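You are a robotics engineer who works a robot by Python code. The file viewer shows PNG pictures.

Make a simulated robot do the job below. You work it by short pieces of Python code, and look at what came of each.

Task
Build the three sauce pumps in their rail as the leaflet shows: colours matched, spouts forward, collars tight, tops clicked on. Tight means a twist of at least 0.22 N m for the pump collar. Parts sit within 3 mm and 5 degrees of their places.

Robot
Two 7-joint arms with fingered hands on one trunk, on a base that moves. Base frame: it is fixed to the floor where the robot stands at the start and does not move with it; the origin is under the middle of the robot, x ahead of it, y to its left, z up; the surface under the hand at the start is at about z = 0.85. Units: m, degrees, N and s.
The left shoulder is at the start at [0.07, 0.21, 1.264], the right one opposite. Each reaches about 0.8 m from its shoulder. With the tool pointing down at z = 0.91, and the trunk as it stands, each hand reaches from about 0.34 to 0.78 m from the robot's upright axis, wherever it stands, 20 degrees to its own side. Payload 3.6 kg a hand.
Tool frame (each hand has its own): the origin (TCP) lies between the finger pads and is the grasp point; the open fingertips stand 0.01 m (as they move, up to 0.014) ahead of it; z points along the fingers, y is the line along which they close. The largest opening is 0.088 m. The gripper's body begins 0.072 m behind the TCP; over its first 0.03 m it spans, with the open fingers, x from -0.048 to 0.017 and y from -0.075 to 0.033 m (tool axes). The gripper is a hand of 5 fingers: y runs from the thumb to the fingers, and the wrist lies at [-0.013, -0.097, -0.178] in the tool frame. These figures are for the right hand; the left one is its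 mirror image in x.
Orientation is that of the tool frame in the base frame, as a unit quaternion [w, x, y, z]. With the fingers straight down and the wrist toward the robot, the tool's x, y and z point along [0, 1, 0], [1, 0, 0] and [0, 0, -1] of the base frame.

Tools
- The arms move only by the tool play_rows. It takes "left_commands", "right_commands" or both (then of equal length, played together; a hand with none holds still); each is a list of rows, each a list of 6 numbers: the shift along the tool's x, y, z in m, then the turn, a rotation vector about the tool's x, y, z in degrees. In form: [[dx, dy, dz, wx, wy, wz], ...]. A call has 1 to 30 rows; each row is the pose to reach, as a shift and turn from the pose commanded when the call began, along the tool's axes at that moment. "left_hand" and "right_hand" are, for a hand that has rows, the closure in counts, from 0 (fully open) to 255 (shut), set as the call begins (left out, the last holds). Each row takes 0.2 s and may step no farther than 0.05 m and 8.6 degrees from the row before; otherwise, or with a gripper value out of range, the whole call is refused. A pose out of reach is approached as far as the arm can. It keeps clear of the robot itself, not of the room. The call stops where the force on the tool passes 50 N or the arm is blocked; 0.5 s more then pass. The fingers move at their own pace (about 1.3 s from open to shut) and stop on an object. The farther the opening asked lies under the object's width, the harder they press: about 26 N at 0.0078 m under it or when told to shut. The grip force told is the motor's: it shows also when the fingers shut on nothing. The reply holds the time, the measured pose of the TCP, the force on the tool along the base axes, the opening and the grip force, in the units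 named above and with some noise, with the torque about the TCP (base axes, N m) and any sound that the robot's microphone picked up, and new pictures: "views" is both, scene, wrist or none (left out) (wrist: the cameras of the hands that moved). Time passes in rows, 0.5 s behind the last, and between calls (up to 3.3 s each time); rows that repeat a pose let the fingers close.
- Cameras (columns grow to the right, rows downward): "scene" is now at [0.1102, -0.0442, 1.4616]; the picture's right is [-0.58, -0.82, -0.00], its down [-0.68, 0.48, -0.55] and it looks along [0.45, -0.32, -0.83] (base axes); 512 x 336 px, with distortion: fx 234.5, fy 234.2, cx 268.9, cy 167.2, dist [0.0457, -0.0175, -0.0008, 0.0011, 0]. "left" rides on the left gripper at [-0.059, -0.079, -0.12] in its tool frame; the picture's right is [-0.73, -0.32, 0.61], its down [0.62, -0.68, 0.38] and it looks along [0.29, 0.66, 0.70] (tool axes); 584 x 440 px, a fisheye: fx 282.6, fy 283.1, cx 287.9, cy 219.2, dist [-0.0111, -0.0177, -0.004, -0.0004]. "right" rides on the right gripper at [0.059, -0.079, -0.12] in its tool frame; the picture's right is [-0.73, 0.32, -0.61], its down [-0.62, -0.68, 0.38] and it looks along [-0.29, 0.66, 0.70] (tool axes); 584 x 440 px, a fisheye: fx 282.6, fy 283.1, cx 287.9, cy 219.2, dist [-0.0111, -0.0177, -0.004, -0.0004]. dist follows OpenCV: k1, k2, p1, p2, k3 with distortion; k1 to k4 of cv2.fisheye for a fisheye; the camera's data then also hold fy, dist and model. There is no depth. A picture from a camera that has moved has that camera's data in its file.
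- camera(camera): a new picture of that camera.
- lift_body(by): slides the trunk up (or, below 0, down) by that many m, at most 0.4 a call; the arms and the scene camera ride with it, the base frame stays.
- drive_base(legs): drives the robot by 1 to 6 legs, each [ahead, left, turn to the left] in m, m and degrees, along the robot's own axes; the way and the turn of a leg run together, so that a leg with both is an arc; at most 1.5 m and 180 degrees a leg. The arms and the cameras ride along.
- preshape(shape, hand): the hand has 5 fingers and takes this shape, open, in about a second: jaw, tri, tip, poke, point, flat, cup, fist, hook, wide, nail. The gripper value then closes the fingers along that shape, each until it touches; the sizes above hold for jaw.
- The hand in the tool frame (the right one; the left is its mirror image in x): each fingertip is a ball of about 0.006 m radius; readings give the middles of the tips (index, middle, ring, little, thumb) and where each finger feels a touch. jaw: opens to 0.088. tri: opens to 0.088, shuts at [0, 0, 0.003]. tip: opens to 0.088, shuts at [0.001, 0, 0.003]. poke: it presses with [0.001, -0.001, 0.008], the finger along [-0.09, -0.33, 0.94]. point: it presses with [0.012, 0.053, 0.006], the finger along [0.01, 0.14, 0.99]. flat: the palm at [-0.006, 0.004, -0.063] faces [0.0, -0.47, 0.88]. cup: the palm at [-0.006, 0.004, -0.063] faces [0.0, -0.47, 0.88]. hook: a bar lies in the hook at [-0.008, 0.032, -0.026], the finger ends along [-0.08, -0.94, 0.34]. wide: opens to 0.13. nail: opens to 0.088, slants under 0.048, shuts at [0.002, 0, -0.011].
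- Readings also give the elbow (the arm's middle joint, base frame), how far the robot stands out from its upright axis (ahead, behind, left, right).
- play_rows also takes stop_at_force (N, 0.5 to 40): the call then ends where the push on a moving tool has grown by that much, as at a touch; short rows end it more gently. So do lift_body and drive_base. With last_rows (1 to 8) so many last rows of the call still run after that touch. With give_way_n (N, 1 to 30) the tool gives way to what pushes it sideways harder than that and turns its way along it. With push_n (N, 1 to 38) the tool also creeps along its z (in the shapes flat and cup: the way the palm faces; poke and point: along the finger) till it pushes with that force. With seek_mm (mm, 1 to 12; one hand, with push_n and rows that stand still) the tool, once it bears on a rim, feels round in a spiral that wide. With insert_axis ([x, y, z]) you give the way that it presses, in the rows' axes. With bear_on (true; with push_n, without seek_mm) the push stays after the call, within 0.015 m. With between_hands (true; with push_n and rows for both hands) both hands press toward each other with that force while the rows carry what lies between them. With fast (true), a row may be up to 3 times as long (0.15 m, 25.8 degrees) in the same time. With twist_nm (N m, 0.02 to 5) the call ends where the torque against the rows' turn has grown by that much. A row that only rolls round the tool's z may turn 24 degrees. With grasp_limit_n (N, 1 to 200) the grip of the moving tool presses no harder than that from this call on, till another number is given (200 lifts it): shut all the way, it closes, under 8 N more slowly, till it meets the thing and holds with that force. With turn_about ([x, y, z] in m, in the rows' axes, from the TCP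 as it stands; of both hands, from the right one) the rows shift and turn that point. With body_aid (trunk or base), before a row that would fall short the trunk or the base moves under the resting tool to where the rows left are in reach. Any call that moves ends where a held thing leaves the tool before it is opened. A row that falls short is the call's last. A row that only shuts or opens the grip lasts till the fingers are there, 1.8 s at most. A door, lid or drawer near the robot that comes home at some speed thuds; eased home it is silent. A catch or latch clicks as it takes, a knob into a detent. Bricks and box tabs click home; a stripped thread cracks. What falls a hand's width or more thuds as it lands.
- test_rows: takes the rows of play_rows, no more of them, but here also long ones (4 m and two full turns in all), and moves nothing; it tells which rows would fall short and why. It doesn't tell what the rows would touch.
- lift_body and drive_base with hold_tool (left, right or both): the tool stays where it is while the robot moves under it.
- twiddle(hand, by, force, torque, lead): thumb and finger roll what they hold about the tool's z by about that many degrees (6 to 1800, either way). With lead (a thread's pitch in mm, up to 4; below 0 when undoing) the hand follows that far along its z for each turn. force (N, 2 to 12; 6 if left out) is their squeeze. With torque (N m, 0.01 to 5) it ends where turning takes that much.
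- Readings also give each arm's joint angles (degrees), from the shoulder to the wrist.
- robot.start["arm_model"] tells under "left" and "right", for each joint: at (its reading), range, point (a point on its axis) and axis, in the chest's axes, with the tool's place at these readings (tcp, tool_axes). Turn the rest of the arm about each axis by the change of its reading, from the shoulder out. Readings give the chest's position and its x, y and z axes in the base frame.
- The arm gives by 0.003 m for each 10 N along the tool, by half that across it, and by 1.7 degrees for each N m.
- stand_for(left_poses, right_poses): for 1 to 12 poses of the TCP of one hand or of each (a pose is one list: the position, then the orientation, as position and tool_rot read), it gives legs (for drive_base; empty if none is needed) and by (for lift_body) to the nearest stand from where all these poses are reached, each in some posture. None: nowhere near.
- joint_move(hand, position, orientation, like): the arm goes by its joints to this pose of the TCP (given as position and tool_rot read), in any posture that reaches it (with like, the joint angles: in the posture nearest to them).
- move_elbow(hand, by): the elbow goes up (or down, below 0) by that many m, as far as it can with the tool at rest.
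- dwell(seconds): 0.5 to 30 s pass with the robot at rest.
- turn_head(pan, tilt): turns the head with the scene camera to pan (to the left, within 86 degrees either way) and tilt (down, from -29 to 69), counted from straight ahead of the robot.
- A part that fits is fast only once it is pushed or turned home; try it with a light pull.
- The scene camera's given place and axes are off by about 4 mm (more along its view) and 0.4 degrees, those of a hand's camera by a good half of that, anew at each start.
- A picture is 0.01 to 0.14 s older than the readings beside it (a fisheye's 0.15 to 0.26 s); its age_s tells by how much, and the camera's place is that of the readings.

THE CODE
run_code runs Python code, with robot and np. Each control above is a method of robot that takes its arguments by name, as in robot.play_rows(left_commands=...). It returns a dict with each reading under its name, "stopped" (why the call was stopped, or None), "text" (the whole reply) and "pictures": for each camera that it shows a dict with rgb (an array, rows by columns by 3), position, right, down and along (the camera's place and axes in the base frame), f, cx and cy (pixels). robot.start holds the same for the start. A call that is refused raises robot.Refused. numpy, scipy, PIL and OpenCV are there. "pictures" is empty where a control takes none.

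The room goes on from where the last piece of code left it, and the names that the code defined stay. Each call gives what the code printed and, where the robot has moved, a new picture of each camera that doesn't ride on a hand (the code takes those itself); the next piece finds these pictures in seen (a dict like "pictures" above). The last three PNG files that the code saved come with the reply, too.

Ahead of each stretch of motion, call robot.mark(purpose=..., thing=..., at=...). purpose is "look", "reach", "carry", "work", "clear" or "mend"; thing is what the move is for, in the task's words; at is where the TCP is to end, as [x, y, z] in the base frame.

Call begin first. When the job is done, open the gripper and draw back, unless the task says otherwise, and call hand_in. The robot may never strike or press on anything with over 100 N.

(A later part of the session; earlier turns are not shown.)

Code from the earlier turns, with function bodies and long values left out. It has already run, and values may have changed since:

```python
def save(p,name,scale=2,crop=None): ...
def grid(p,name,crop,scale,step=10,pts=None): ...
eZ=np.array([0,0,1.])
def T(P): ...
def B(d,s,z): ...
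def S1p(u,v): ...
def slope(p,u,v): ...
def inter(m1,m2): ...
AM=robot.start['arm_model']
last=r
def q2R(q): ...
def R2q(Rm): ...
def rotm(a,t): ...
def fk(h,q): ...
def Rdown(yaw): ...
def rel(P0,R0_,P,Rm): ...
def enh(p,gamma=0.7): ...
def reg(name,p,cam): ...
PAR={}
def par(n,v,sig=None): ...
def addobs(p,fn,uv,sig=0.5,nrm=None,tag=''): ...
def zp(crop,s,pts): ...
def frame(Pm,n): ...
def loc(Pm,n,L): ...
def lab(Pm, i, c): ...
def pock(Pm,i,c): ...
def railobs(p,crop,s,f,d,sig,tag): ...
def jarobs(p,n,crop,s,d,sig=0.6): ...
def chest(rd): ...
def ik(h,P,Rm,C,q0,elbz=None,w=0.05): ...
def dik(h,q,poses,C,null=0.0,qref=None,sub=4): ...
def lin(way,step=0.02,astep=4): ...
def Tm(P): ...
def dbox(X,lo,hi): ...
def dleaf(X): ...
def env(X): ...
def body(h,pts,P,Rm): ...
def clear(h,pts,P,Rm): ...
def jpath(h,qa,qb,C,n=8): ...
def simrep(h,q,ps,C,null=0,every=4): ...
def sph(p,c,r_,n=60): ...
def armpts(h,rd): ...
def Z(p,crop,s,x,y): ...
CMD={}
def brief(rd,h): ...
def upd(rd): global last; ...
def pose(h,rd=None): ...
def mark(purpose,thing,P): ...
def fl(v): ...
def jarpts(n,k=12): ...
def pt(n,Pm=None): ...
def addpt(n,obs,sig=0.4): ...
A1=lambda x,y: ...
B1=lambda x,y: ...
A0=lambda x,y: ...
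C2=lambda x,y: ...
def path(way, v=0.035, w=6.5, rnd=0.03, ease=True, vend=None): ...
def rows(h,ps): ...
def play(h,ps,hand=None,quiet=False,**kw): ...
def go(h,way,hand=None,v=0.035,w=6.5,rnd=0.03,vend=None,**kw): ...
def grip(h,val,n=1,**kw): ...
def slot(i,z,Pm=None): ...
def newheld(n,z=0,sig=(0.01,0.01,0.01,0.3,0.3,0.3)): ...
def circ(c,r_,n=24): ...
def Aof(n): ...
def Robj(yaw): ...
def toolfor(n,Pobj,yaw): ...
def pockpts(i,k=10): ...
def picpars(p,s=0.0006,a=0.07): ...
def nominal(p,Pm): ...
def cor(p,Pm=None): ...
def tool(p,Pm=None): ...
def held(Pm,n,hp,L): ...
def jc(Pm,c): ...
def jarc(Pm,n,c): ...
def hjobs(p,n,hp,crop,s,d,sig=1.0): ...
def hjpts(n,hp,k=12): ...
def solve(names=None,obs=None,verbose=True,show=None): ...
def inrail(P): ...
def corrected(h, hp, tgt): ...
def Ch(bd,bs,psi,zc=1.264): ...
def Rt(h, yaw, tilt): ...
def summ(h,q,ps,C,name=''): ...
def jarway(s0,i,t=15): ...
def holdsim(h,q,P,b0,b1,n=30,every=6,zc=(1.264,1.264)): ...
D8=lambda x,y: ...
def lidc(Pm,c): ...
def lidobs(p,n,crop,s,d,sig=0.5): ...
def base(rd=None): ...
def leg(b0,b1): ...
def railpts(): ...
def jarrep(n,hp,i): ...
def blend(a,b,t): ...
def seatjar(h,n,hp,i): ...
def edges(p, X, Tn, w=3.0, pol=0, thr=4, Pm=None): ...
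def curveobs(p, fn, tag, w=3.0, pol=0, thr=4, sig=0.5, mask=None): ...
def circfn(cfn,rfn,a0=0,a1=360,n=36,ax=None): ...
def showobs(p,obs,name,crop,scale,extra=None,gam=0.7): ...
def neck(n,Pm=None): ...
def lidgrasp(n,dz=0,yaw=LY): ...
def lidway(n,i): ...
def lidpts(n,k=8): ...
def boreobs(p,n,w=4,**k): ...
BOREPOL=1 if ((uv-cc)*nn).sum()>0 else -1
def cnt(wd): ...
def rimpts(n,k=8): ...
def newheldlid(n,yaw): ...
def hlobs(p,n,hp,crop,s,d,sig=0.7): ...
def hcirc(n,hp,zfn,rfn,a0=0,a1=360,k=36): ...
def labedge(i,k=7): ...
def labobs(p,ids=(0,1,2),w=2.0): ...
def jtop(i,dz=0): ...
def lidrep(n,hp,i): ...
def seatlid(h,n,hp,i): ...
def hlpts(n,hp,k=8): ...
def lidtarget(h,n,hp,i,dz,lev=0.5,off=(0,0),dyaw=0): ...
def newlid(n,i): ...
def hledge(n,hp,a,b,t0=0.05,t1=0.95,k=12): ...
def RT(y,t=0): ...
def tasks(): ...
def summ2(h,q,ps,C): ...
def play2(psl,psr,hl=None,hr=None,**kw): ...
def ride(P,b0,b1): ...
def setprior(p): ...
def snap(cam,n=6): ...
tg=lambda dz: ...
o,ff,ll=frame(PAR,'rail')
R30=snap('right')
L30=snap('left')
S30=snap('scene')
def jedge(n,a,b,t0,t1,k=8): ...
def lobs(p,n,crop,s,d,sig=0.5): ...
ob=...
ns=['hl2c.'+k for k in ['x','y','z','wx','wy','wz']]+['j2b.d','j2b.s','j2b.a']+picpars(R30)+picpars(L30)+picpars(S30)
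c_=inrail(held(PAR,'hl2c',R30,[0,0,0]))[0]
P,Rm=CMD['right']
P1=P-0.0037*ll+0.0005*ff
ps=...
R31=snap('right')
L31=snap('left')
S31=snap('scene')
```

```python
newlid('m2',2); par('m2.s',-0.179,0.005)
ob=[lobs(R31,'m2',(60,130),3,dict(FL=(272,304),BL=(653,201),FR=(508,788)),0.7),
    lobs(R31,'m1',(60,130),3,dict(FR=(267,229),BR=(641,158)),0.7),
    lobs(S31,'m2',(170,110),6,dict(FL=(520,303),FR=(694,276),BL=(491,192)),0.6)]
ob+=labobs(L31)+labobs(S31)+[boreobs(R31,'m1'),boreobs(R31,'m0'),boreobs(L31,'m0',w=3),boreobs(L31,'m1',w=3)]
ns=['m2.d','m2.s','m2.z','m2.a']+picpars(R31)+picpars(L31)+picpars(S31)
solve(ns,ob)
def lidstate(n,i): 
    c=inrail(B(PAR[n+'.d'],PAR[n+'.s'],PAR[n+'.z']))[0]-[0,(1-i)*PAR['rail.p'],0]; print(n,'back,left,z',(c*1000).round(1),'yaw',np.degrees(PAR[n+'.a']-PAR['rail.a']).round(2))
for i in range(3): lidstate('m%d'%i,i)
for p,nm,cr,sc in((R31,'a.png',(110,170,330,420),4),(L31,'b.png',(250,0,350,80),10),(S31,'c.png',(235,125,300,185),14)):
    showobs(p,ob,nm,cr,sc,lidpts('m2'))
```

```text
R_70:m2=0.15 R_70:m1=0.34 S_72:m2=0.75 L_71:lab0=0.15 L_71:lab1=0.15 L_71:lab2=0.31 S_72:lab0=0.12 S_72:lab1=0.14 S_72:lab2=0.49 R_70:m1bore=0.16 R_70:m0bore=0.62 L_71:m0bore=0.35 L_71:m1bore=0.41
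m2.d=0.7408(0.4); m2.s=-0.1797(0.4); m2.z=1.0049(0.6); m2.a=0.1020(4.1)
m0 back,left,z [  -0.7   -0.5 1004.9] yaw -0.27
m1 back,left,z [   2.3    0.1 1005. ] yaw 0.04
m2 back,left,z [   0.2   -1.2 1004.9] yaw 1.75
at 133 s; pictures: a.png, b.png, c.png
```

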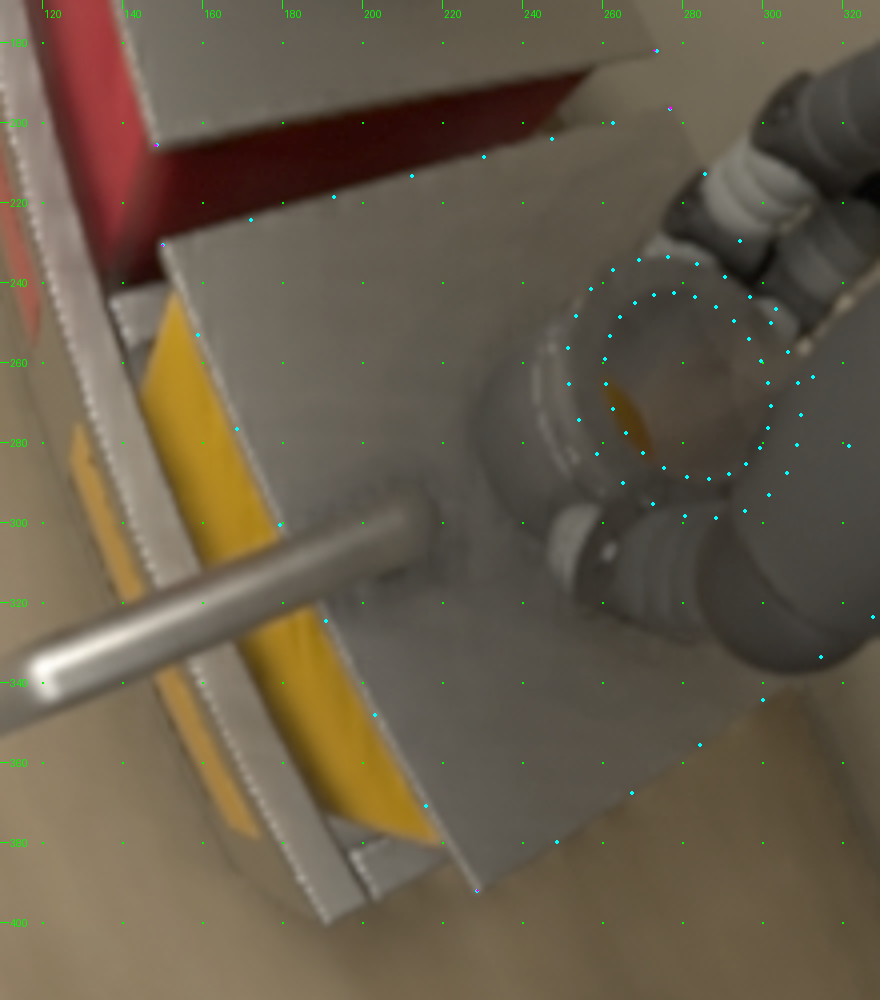

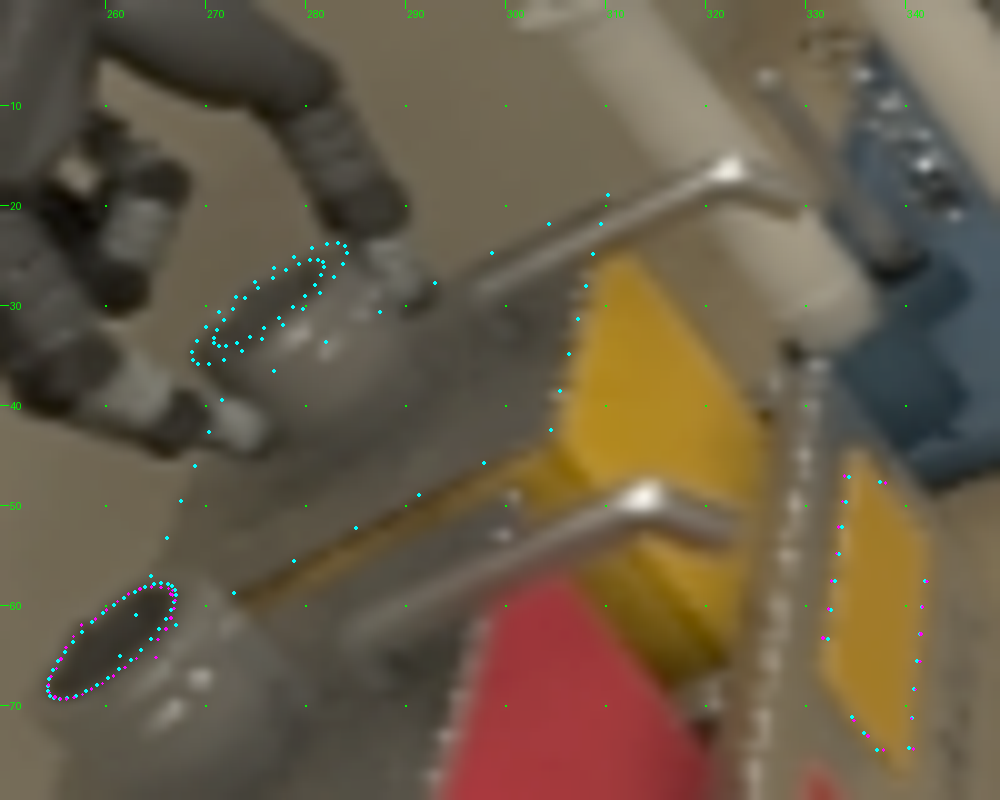

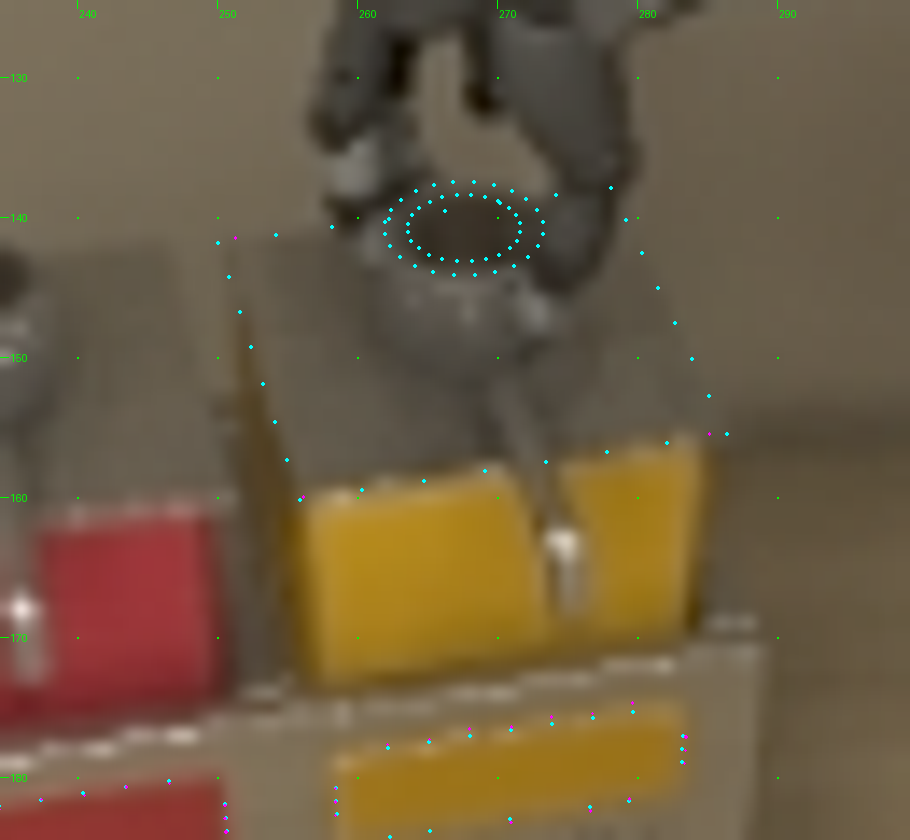

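```python
print(AM['right']['range'])
C=chest(last); q0=np.array(last['right_joint angles'])
def cylplan(q,start,cyl,nk,y0,y1,tl,verbose=False):
    G=pt(cyl)-0.014*eZ; Rg=RT(y0,tl); pre=G-0.035*Rg[:,2]+0.01*eZ
    w=[start,(start[0]+0.05*eZ,start[1]),(pre+0.03*eZ,Rg),(pre,Rg),(G,Rg)]
    f=simrep if verbose else summ
    q=f('right',q,lin(w),C)
    N=neck(nk); Rn=RT(y1,tl); top=N+0.155*eZ
    Gup=G+0.06*eZ; mid=G.copy(); mid[2]=top[2]; mid=mid*0.85+top*0.15
    q=f('right',q,lin([(G,Rg),(Gup,Rg),(mid,blend(Rg,Rn,0.15) if False else Rg),(top,Rn)]),C)
    q=f('right',q,lin([(top,Rn),(N+0.012*eZ,Rn)]),C)
    return q,(N+0.012*eZ,Rn)
for tl in (45,52,60):
    print('tilt',tl); q=q0; st=CMD['right']
    for cyl,nk,y0,y1 in(('cyl0','m0',-35,-5),('cyl1','m1',-35,-12),('cyl2','m2',-35,-20)):
        q,st=cylplan(q,st,cyl,nk,y0,y1,tl)
```

```text
[[-66.0, 170.0], [-23.0, 147.0], [-147.0, 147.0], [2.0, 144.0], [-164.0, 164.0], [-81.0, 81.0], [-172.0, 172.0]]
tilt 45
 err 0.0 minmargin [82. 42. 29. 26. 65. 27. 30.] elb 58 {'shelf': (0.059, 'fore'), 'leaf': (0.072, 'cam'), 'wall': (0.062, 'fing')} end [  88.   96. -118.  113.   10.  -26.  142.] [ 0.22 -0.57  1.25]
 err 0.0 minmargin [74. 46. 32. 22. 97. 25. 36.] elb 72 {'shelf': (-0.006, 'wrist'), 'leaf': (0.075, 'cam'), 'wall': (0.083, 'fing')} end [ 94.  31. -88.  72.  67. -44.  89.] [ 0.44 -0.32  1.28]
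 err 0.0 minmargin [78. 53. 55. 67. 99. 39. 73.] elb 69 {'shelf': (0.025, 'wrist'), 'leaf': (0.04, 'fore'), 'wall': (0.083, 'fing')} end [ 80.  30. -92.  69.  52. -31.  99.] [ 0.44 -0.31  1.21]
 err 0.0 minmargin [ 85.  53.  49.  38. 107.  42.  38.] elb 70 {'shelf': (0.082, 'fore'), 'leaf': (0.05, 'fore'), 'wall': (0.083, 'fing')} end [ 71.  85. -98.  98.  21. -22. 134.] [ 0.28 -0.55  1.24]
 err 0.0 minmargin [ 78.  57.  49.  37. 100.  30.  43.] elb 82 {'shelf': (-0.006, 'wrist'), 'leaf': (0.101, 'wrist'), 'wall': (0.076, 'fing')} end [ 92.  46. -84.  82.  64. -47.  91.] [ 0.42 -0.4   1.27]
 err 0.0 minmargin [ 80.  68.  60.  61. 102.  36.  70.] elb 80 {'shelf': (0.023, 'wrist'), 'leaf': (0.042, 'fore'), 'wall': (0.076, 'fing')} end [ 77.  45. -87.  80.  48. -33. 102.] [ 0.42 -0.39  1.21]
 err 0.0 minmargin [ 88.  66.  57.  53. 105.  43.  62.] elb 79 {'shelf': (0.088, 'fore'), 'leaf': (0.052, 'fore'), 'wall': (0.076, 'fing')} end [ 67.  74. -89.  79.  44. -18. 110.] [ 0.32 -0.52  1.22]
 err 0.0 minmargin [79. 69. 57. 54. 99. 34. 65.] elb 80 {'shelf': (-0.005, 'wrist'), 'leaf': (0.136, 'fore'), 'wall': (0.075, 'fing')} end [ 91.  60. -83.  88.  64. -47.  91.] [ 0.38 -0.46  1.27]
 err 0.0 minmargin [ 81.  82.  60.  55. 102.  36.  68.] elb 86 {'shelf': (0.019, 'wrist'), 'leaf': (0.065, 'fore'), 'wall': (0.075, 'fing')} end [ 75.  59. -87.  86.  47. -32. 104.] [ 0.38 -0.46  1.22]
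tilt 52
 err 0.0 minmargin [60. 40.  7. 27. 65. 27. 17.] elb 58 {'shelf': (0.059, 'fore'), 'leaf': (0.078, 'cam'), 'wall': (0.062, 'fing')} end [ 110.   99. -140.  111.   -4.  -21.  155.] [ 0.21 -0.57  1.23]
 err 0.0 minmargin [65. 44. 14. 21. 96. 33. 24.] elb 74 {'shelf': (0.011, 'wrist'), 'leaf': (0.08, 'cam'), 'wall': (0.083, 'fing')} end [ 97.  34. -96.  74.  68. -33.  98.] [ 0.44 -0.33  1.29]
 err 0.0 minmargin [75. 54. 50. 68. 99. 50. 62.] elb 70 {'shelf': (0.033, 'fore'), 'leaf': (0.039, 'fore'), 'wall': (0.083, 'fing')} end [ 81.  31. -96.  70.  47. -22. 110.] [ 0.44 -0.32  1.22]
 err 0.0 minmargin [ 83.  52.  43.  38. 110.  50.   9.] elb 71 {'shelf': (0.083, 'fore'), 'leaf': (0.05, 'fore'), 'wall': (0.083, 'fing')} end [  74.   86. -104.   96.   -4.  -17.  163.] [ 0.27 -0.55  1.24]
 err 0.0 minmargin [ 74.  56.  42.  36. 100.  39.  17.] elb 84 {'shelf': (0.011, 'wrist'), 'leaf': (0.108, 'wrist'), 'wall': (0.076, 'fing')} end [ 94.  49. -92.  84.  64. -36.  99.] [ 0.41 -0.41  1.28]
 err 0.0 minmargin [ 77.  70.  54.  59. 103.  46.  59.] elb 80 {'shelf': (0.037, 'wrist'), 'leaf': (0.04, 'fore'), 'wall': (0.076, 'fing')} end [ 77.  47. -91.  80.  42. -24. 113.] [ 0.41 -0.4   1.21]
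 err 0.0 minmargin [ 86.  64.  51.  52. 111.  53.  43.] elb 78 {'shelf': (0.093, 'fore'), 'leaf': (0.05, 'fore'), 'wall': (0.076, 'fing')} end [ 62.  74. -87.  78.  28. -11. 129.] [ 0.32 -0.52  1.21]
 err 0.0 minmargin [73. 67. 49. 52. 99. 44. 46.] elb 79 {'shelf': (0.011, 'wrist'), 'leaf': (0.139, 'fore'), 'wall': (0.075, 'fing')} end [ 96.  63. -93.  90.  64. -36.  98.] [ 0.37 -0.47  1.28]
 err 0.0 minmargin [ 76.  83.  53.  54. 102.  47.  55.] elb 86 {'shelf': (0.034, 'wrist'), 'leaf': (0.064, 'fore'), 'wall': (0.075, 'fing')} end [ 77.  60. -93.  86.  39. -23. 117.] [ 0.38 -0.46  1.22]
tilt 60
 err 0.018 minmargin [48. 35.  1. 29. 65. 27. 29.] elb 58 {'shelf': (0.059, 'fore'), 'leaf': (0.086, 'cam'), 'wall': (0.062, 'fing')} end [ 121.  108. -146.  111.    5.  -14.  143.] [ 0.18 -0.58  1.2 ]
 err 0.01 minmargin [ 46.  39.   0.  20. 102.  42.  28.] elb 76 {'shelf': (0.018, 'fore'), 'leaf': (0.087, 'cam'), 'wall': (0.083, 'fing')} end [ 103.   34. -111.   76.   62.  -18.  116.] [ 0.43 -0.34  1.31]
 err 0.0 minmargin [ 70.  56.  38.  68. 107.  63.  44.] elb 70 {'shelf': (0.032, 'fore'), 'leaf': (0.026, 'fore'), 'wall': (0.083, 'fing')} end [ 79.  33. -97.  70.  32. -14. 128.] [ 0.43 -0.33  1.21]
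 err 0.022 minmargin [ 55.  52.   6.  39. 123.  57.   1.] elb 71 {'shelf': (0.089, 'fore'), 'leaf': (0.039, 'fore'), 'wall': (0.083, 'fing')} end [ 110.   88. -141.   99.   -8.  -15.  171.] [ 0.26 -0.56  1.25]
 err 0.001 minmargin [  7.   8. 106.  35. 128.  60.   0.] elb 86 {'shelf': (-0.001, 'fore'), 'leaf': (0.112, 'wrist'), 'wall': (0.076, 'fing')} end [-59. 139.  41.  86.  31.  -9. 161.] [ 0.4  -0.39  1.37]
 err 0.057 minmargin [  3.   7. 102.  57. 133.  70.  11.] elb 85 {'shelf': (0.011, 'fore'), 'leaf': (0.122, 'fore'), 'wall': (0.076, 'fing')} end [-63. 140.  35.  87.  31.  -9. 161.] [ 0.41 -0.38  1.36]
 err 0.047 minmargin [  3.   7. 108.  50. 133.  69.  11.] elb 85 {'shelf': (0.019, 'fore'), 'leaf': (0.098, 'wrist'), 'wall': (0.076, 'fing')} end [-63. 104.  32.  86.  13.  -8. 161.] [ 0.31 -0.53  1.28]
 err 0.04 minmargin [  3.  20. 108.  51. 130.  71.  11.] elb 86 {'shelf': (0.009, 'fore'), 'leaf': (0.144, 'wrist'), 'wall': (0.075, 'fing')} end [-50. 127.  32.  91.  30.  -9. 159.] [ 0.37 -0.45  1.37]
 err 0.037 minmargin [  1.  22. 102.  53. 137.  68.  12.] elb 89 {'shelf': (0.023, 'fore'), 'leaf': (0.104, 'fore'), 'wall': (0.075, 'fing')} end [-65. 125.  38.  89.  23. -11. 160.] [ 0.38 -0.45  1.32]
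at 133 s; pictures: none, as the robot has not moved
```

```python
for y0 in (-20,-35,-45,-55):
    print('y0',y0); q=q0; st=CMD['right']
    for cyl,nk,y1 in(('cyl0','m0',-5),('cyl1','m1',-12)):
        q,st=cylplan(q,st,cyl,nk,y0,y1,50)
grid(enh(cor(S31)),'c.png',(300,130,420,240),8,10,np.vstack([circ(pt(n),0.015) for n in('cyl0','cyl1','cyl2')]))
grid(enh(cor(L31)),'b.png',(290,0,430,60),8,10,np.vstack([circ(pt(n),0.015) for n in('cyl0','cyl1','cyl2')]))
```

```text
y0 -20
 err 0.0 minmargin [ 83.  43.  35.  38.  41.  27. 136.] elb 58 {'shelf': (0.059, 'fore'), 'leaf': (0.088, 'fore'), 'wall': (0.062, 'fing')} end [  80.   96. -112.  102.  123.    1.   24.] [ 0.23 -0.57  1.25]
 err 0.045 minmargin [  3.   1.  56.  30.   0.  72. 135.] elb 81 {'shelf': (-0.017, 'fore'), 'leaf': (0.104, 'cam'), 'wall': (0.083, 'fing')} end [-63. 146.  43.  81. 164.   1.  23.] [ 0.42 -0.35  1.37]
 err 0.086 minmargin [  1.   1. 103.  54.   0.  68. 149.] elb 80 {'shelf': (0.008, 'fore'), 'leaf': (0.094, 'wrist'), 'wall': (0.083, 'fing')} end [-65. 146.  35.  90. 164.  13.  23.] [ 0.42 -0.35  1.35]
 err 0.078 minmargin [  0.   1. 108.  46.   0.  68. 136.] elb 85 {'shelf': (0.023, 'fore'), 'leaf': (0.079, 'wrist'), 'wall': (0.083, 'fing')} end [  8.  79. -27.  87. 104. -13.  36.] [ 0.26 -0.55  1.2 ]
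 err 0.0 minmargin [ 75.  57. 110.  45.  60.  19.  95.] elb 84 {'shelf': (0.006, 'wrist'), 'leaf': (0.027, 'fore'), 'wall': (0.076, 'fing')} end [ 62.  36. -37.  84.  47. -62.  77.] [ 0.41 -0.36  1.16]
 err 0.0 minmargin [110.  59. 107.  60. 117.  21.  95.] elb 80 {'shelf': (0.033, 'wrist'), 'leaf': (-0.028, 'fore'), 'wall': (0.076, 'fing')} end [ 48.  36. -40.  80.  41. -45.  76.] [ 0.38 -0.37  1.1 ]
y0 -35
 err 0.0 minmargin [68. 41. 14. 27. 65. 27. 20.] elb 58 {'shelf': (0.059, 'fore'), 'leaf': (0.076, 'cam'), 'wall': (0.062, 'fing')} end [ 102.   98. -133.  112.   -1.  -22.  152.] [ 0.21 -0.57  1.24]
 err 0.0 minmargin [71. 45. 20. 21. 96. 31. 27.] elb 74 {'shelf': (0.006, 'wrist'), 'leaf': (0.078, 'cam'), 'wall': (0.083, 'fing')} end [ 96.  33. -94.  74.  68. -36.  95.] [ 0.44 -0.33  1.29]
 err 0.0 minmargin [76. 54. 51. 68. 98. 47. 65.] elb 70 {'shelf': (0.032, 'fore'), 'leaf': (0.04, 'fore'), 'wall': (0.083, 'fing')} end [ 81.  31. -95.  70.  49. -24. 107.] [ 0.44 -0.32  1.22]
 err 0.0 minmargin [ 83.  53.  44.  38. 108.  48.  18.] elb 71 {'shelf': (0.083, 'fore'), 'leaf': (0.051, 'fore'), 'wall': (0.083, 'fing')} end [  73.   86. -103.   97.    5.  -18.  154.] [ 0.27 -0.55  1.24]
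 err 0.0 minmargin [ 76.  56.  44.  37. 100.  36.  26.] elb 84 {'shelf': (0.006, 'wrist'), 'leaf': (0.106, 'wrist'), 'wall': (0.076, 'fing')} end [ 94.  48. -89.  84.  64. -39.  96.] [ 0.41 -0.41  1.28]
 err 0.0 minmargin [ 78.  69.  56.  60. 102.  43.  63.] elb 80 {'shelf': (0.033, 'wrist'), 'leaf': (0.041, 'fore'), 'wall': (0.076, 'fing')} end [ 77.  46. -91.  80.  44. -26. 109.] [ 0.41 -0.4   1.21]
y0 -45
 err 0.0 minmargin [83. 42. 32. 20. 65. 27.  8.] elb 58 {'shelf': (0.059, 'fore'), 'leaf': (0.061, 'cam'), 'wall': (0.062, 'fing')} end [  81.   95. -115.  116.   -4.  -37.  164.] [ 0.23 -0.57  1.25]
 err 0.0 minmargin [77. 47. 34. 17. 98. 20. 13.] elb 74 {'shelf': (0.006, 'wrist'), 'leaf': (0.064, 'cam'), 'wall': (0.083, 'fing')} end [ 93.  33. -89.  74.  66. -38.  93.] [ 0.44 -0.33  1.28]
 err 0.0 minmargin [ 79.  54.  56.  68. 100.  44.  69.] elb 70 {'shelf': (0.035, 'wrist'), 'leaf': (0.032, 'fore'), 'wall': (0.083, 'fing')} end [ 78.  31. -91.  70.  49. -26. 103.] [ 0.43 -0.32  1.21]
 err 0.0 minmargin [ 86.  53.  54.  33. 109.  41.  15.] elb 71 {'shelf': (0.09, 'fore'), 'leaf': (0.041, 'wrist'), 'wall': (0.083, 'fing')} end [ 64.  85. -93. 102.   6. -32. 157.] [ 0.28 -0.55  1.24]
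 err 0.0 minmargin [ 83.  58.  55.  32. 103.  26.  19.] elb 84 {'shelf': (0.006, 'wrist'), 'leaf': (0.076, 'wrist'), 'wall': (0.076, 'fing')} end [ 87.  48. -79.  84.  61. -44.  93.] [ 0.42 -0.4   1.26]
 err 0.0 minmargin [ 85.  69.  66.  60. 104.  39.  69.] elb 80 {'shelf': (0.033, 'wrist'), 'leaf': (0.03, 'fore'), 'wall': (0.076, 'fing')} end [ 71.  46. -81.  80.  45. -29. 103.] [ 0.41 -0.4   1.19]
y0 -55
 err 0.0 minmargin [83. 45. 41. 16. 65. 27.  4.] elb 58 {'shelf': (0.059, 'fore'), 'leaf': (0.034, 'wrist'), 'wall': (0.062, 'fing')} end [  72.   91. -106.  119.   -1.  -51.  168.] [ 0.25 -0.56  1.25]
 err 0.0 minmargin [79. 50. 43. 15. 99.  7.  7.] elb 74 {'shelf': (0.006, 'wrist'), 'leaf': (0.035, 'wrist'), 'wall': (0.083, 'fing')} end [ 91.  33. -85.  74.  65. -40.  92.] [ 0.44 -0.33  1.27]
 err 0.0 minmargin [ 81.  54.  59.  68. 101.  43.  71.] elb 70 {'shelf': (0.035, 'wrist'), 'leaf': (0.026, 'fore'), 'wall': (0.083, 'fing')} end [ 77.  31. -88.  70.  49. -27. 101.] [ 0.43 -0.32  1.2 ]
 err 0.0 minmargin [ 88.  55.  59.  30. 110.  32.  11.] elb 71 {'shelf': (0.095, 'fore'), 'leaf': (0.026, 'wrist'), 'wall': (0.083, 'fing')} end [ 59.  82. -87. 105.   7. -46. 161.] [ 0.29 -0.54  1.23]
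 err 0.0 minmargin [ 86.  60.  61.  30. 104.  13.  14.] elb 84 {'shelf': (0.006, 'wrist'), 'leaf': (0.048, 'wrist'), 'wall': (0.076, 'fing')} end [ 84.  47. -74.  84.  60. -45.  91.] [ 0.42 -0.4   1.25]
 err 0.0 minmargin [ 88.  69.  70.  60. 106.  37.  72.] elb 80 {'shelf': (0.033, 'wrist'), 'leaf': (0.024, 'fore'), 'wall': (0.076, 'fing')} end [ 69.  46. -77.  80.  45. -31. 100.] [ 0.41 -0.4   1.18]
at 133 s; pictures: c.png, b.png
```

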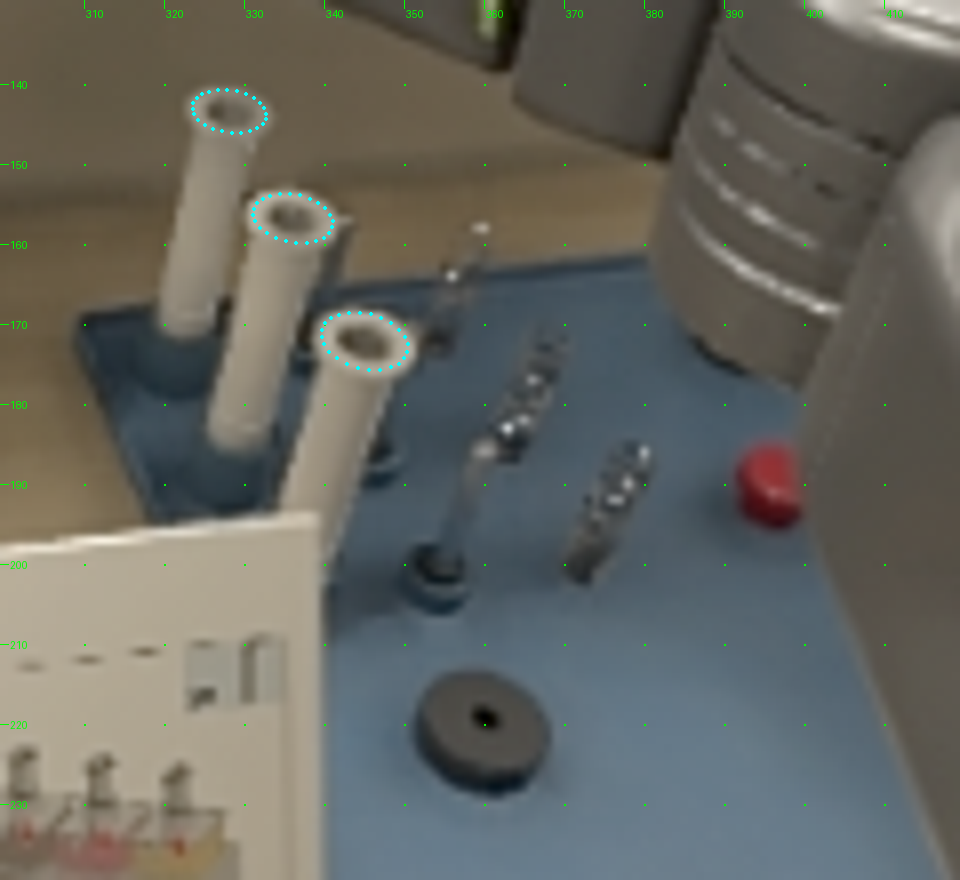

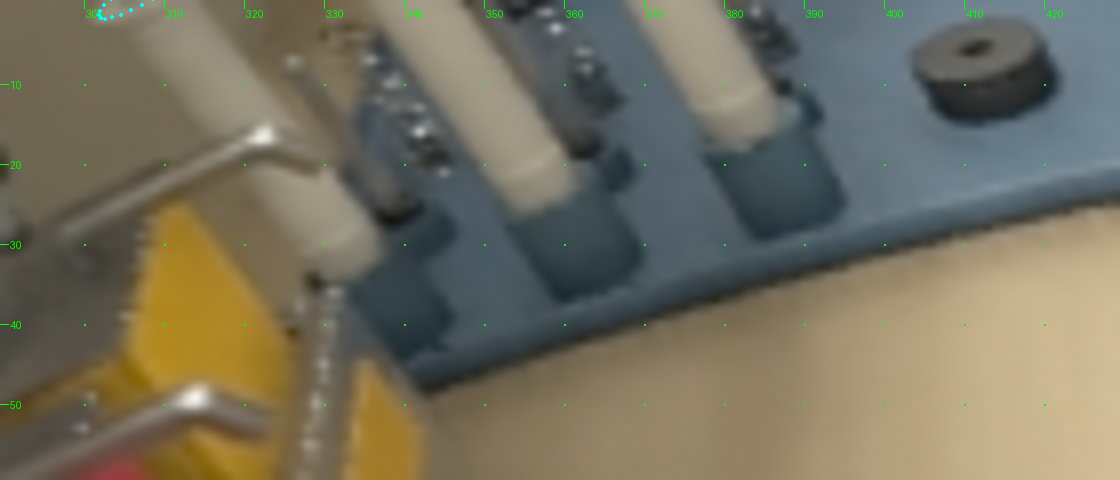

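```python
P,Rm=CMD['right']
G=pt('cyl0')-0.014*eZ; Rg=RT(-38,50); pre=G-0.04*Rg[:,2]+0.015*eZ
ps=path([(P,Rm),(P+0.055*eZ,Rm),(pre+0.035*eZ,Rg),(pre,Rg)],v=0.035,w=7.0)
simrep('right',np.array(last['right_joint angles']),ps,chest(last),every=3)
```

```text
[ 0.742 -0.181  1.04 ] [ 84.  45. -87.  58.  99. -51. -12.] 0.0 [ 0.42 -0.39  1.24] {'shelf': (0.08, 'fore'), 'leaf': (0.088, 'fore'), 'wall': (0.062, 'fing')}
[ 0.721 -0.21   1.078] [ 86.  56. -88.  73.  95. -48.   5.] 0.0 [ 0.39 -0.44  1.25] {'shelf': (0.063, 'fore'), 'leaf': (0.122, 'fore'), 'wall': (0.081, 'fing')}
[ 0.683 -0.263  1.075] [ 84.  73. -90.  92.  85. -36.  32.] 0.0 [ 0.33 -0.51  1.25] {'shelf': (0.078, 'wrist'), 'leaf': (0.128, 'fore'), 'wall': (0.12, 'fing')}
[ 0.646 -0.316  1.073] [ 80.  87. -91. 105.  67. -28.  65.] 0.0 [ 0.27 -0.55  1.26] {'shelf': (0.099, 'wrist'), 'leaf': (0.103, 'wrist'), 'wall': (0.164, 'fing')}
[ 0.608 -0.369  1.07 ] [ 79.  99. -95. 115.  42. -24. 104.] 0.0 [ 0.21 -0.58  1.27] {'shelf': (0.131, 'wrist'), 'leaf': (0.099, 'cam'), 'wall': (0.211, 'fing')}
[ 0.58  -0.409  1.049] [  87.  107. -109.  119.   21.  -24.  133.] 0.0 [ 0.17 -0.58  1.26] {'shelf': (0.161, 'cam'), 'leaf': (0.102, 'cam'), 'wall': (0.249, 'fing')}
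[ 0.58  -0.409  1.033] [  89.  106. -114.  118.   15.  -24.  137.] 0.0 [ 0.17 -0.58  1.25] {'shelf': (0.176, 'cam'), 'leaf': (0.096, 'cam'), 'wall': (0.249, 'fing')}
at 133 s; pictures: none, as the robot has not moved
```

```python
mark('clear','lid',P+0.05*eZ)
rd=play('right',[(P,Rm)]*2,cnt(0.06),quiet=True)
mark('reach','cylinder',pre)
rd=play('right',ps)
rd=upd(robot.preshape(shape='tip',hand='right')); brief(rd,'right'); print(rd['right_fingertips'])
R32=snap('right'); L32=snap('left'); S32=snap('scene')
save(R32,'a.png',2); save(L32,'b.png',4,(200,0,450,160))
```

```text
t=138.5 stop=None right pos=[ 0.5803 -0.4099  1.0316] y=[ 0.79  -0.613 -0.001] z=[ 0.471  0.607 -0.641] F=[-0.1  0.3 -0.1] M=[0.01 0.   0.02] w=0.0593 ff=0.1
   q [89.9, 105.9, -114.6, 118.2, 14.7, -24.0, 137.4] elbow [ 0.173 -0.586  1.25 ] chest [-0.0351 -0.0946  1.2614] {'shelf': (0.178, 'cam'), 'leaf': (0.096, 'cam'), 'wall': (0.248, 'fing')}
    {"right joints allow a turn about the tool's z of": [150.0, -90.0]}
   meas-cmd [ 0.0006 -0.0007 -0.0015] [ 0.15 -0.08  0.19]
t=139.4 stop=None right pos=[ 0.58   -0.4097  1.0318] y=[ 0.79  -0.613 -0.001] z=[ 0.47   0.606 -0.641] F=[ 0.1 -0.6 -0.7] M=[-0.01 -0.01 -0.02] w=0.0765 ff=0.1
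   q [89.8, 105.9, -114.5, 118.2, 14.9, -24.0, 137.2] elbow [ 0.173 -0.586  1.25 ] chest [-0.0355 -0.0944  1.2614] {'shelf': (0.177, 'cam'), 'leaf': (0.096, 'cam'), 'wall': (0.249, 'fing')}
[[0.0017, 0.0488, 0.002], [-0.008, -0.0036, -0.0377], [-0.0212, -0.0051, -0.0473], [-0.0304, -0.0066, -0.0522], [-0.0004, -0.0481, 0.0005]]
at 141 s; pictures: scene, a.png, b.png
```

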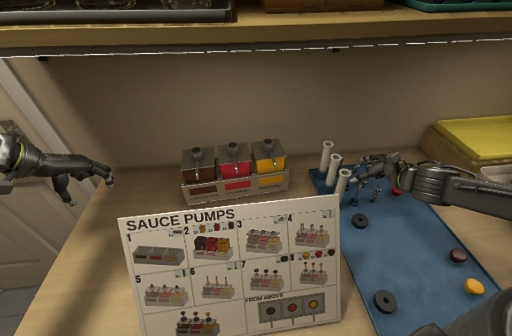

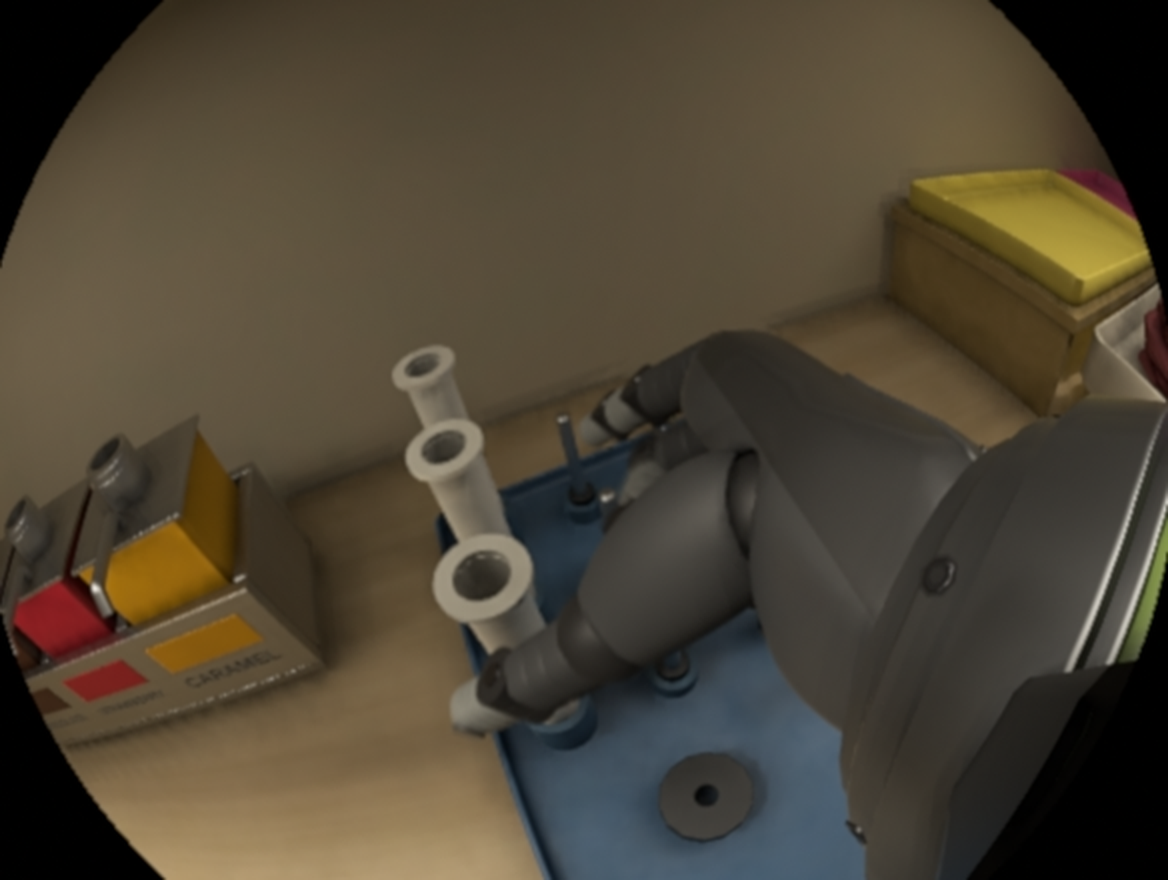

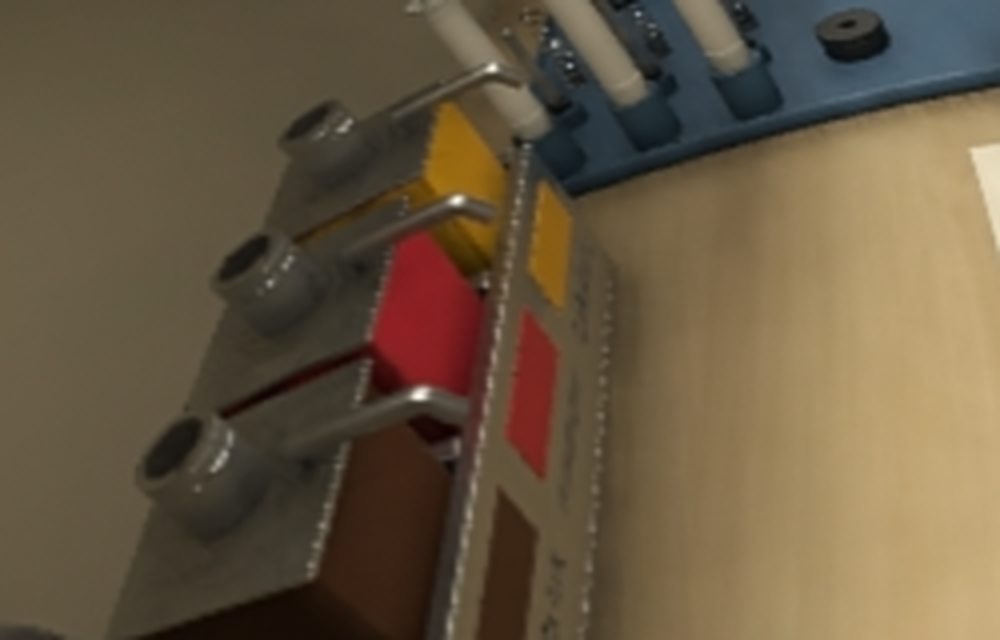

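```python
par('cyl.rf',0.0165,0.002); par('cyl.ri',0.009,0.002); par('cyl.ro',0.0115,0.002)
showobs(R32,[],'a.png',(180,160,320,390),5,np.vstack([circ(pt(n),r_) for n in('cyl0','cyl1','cyl2') for r_ in(0.0165,0.009)]))
showobs(S32,[],'b.png',(305,130,385,230),10,np.vstack([circ(pt(n),r_,12) for n in('cyl0','cyl1','cyl2') for r_ in(0.0165,)]))
print(BOREPOL)
```

```text
-1
at 141 s; pictures: a.png, b.png
```

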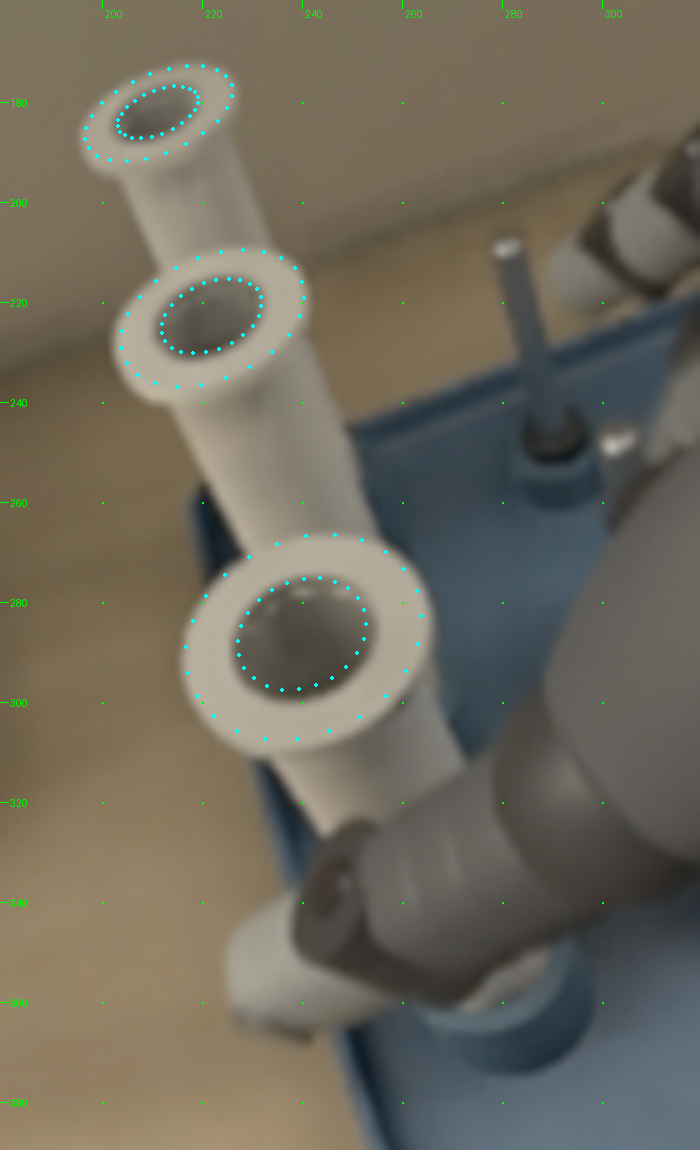

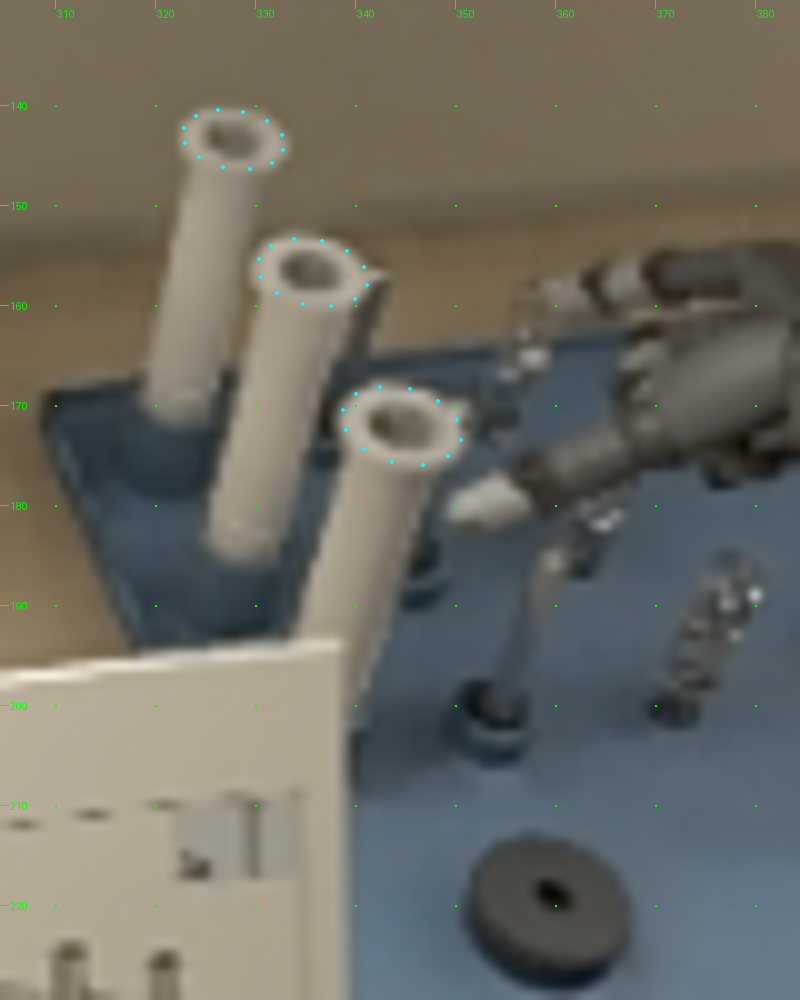

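```python
def silfn(p,axfn,rfn,t0,t1,side,k=10):
    cam=cor(p)['position']; t=np.linspace(t0,t1,k)[:,None]
    def f(Pm):
        A_,u=axfn(Pm); X=A_+t*u; n=np.cross(u,X-cam); n/=np.linalg.norm(n,axis=1)[:,None]
        return X+side*rfn(Pm)*n, np.tile(u,(k,1))
    return f
def ptax(n): return lambda Pm:(pt(n,Pm),-eZ)
ob=[]
for n in('cyl0','cyl1','cyl2'):
    for k in 'dsz': par(n+'.'+k,PAR[n+'.'+k],0.002)
    for p in(R32,S32):
        ob.append(curveobs(p,circfn(lambda Pm,n=n:pt(n,Pm),lambda Pm:Pm['cyl.ri'],n=24),n+'in',w=3 if p is R32 else 1.2,pol=-1))
    ob.append(curveobs(R32,circfn(lambda Pm,n=n:pt(n,Pm),lambda Pm:Pm['cyl.rf'],-100,100,16),n+'out',w=2.5,pol=1))
for n,t0,t1 in(('cyl0',0.025,0.045),('cyl1',0.02,0.06),('cyl2',0.02,0.05)):
    for sd in(1,-1): ob.append(curveobs(R32,silfn(R32,ptax(n),lambda Pm:Pm['cyl.ro'],t0,t1,sd),n+'sil',w=4))
ob+=labobs(S32)+labobs(R32,(1,2))
ns=[n+'.'+k for n in('cyl0','cyl1','cyl2') for k in 'dsz']+['cyl.ri','cyl.rf','cyl.ro']+picpars(R32)+picpars(S32)
solve(ns,ob)
showobs(R32,ob,'a.png',(180,160,320,390),5)
# lid 2 after release
ob2=labobs(L32)+labobs(S32)+[boreobs(L32,'m%d'%i,w=3) for i in range(3)]+[boreobs(S32,'m%d'%i,w=1.5) for i in range(3)]
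par('m2.d',PAR['m2.d'],0.001); par('m2.s',PAR['m2.s'],0.001)
solve(['m2.d','m2.s']+picpars(L32)+picpars(S32),ob2); lidstate('m2',2)
showobs(L32,ob2,'b.png',(220,0,350,130),7,lidpts('m2'))
```

```text
R_73:cyl0in=0.72 S_75:cyl0in=0.32 R_73:cyl0out=0.17 R_73:cyl1in=0.20 S_75:cyl1in=0.34 R_73:cyl1out=0.24 R_73:cyl2in=0.30 S_75:cyl2in=0.38 R_73:cyl2out=0.09 R_73:cyl0sil=0.23 R_73:cyl0sil=0.12 R_73:cyl1sil=0.95 R_73:cyl1sil=0.10 R_73:cyl2sil=0.64 R_73:cyl2sil=0.49 S_75:lab0=0.12 S_75:lab1=0.14 S_75:lab2=0.49 R_73:lab1=0.25 R_73:lab2=0.33
cyl0.d=0.5986(0.6); cyl0.s=-0.3852(0.3); cyl0.z=1.0063(0.7); cyl1.d=0.6685(0.9); cyl1.s=-0.3838(0.3); cyl1.z=1.0068(0.7); cyl2.d=0.7397(1.1); cyl2.s=-0.3820(0.3); cyl2.z=1.0061(0.7); cyl.ri=0.0099(0.1); cyl.rf=0.0173(0.1); cyl.ro=0.0130(0.1)
L_74:lab0=0.17 L_74:lab1=0.16 L_74:lab2=0.30 S_75:lab0=0.13 S_75:lab1=0.17 S_75:lab2=0.24 L_74:m0bore=0.33 L_74:m1bore=0.23 L_74:m2bore=0.66 S_75:m0bore=0.24 S_75:m1bore=0.21 S_75:m2bore=0.20
m2.d=0.7405(0.5); m2.s=-0.1794(0.5)
m2 back,left,z [  -0.1   -0.9 1004.9] yaw 1.75
at 141 s; pictures: a.png, b.png
```

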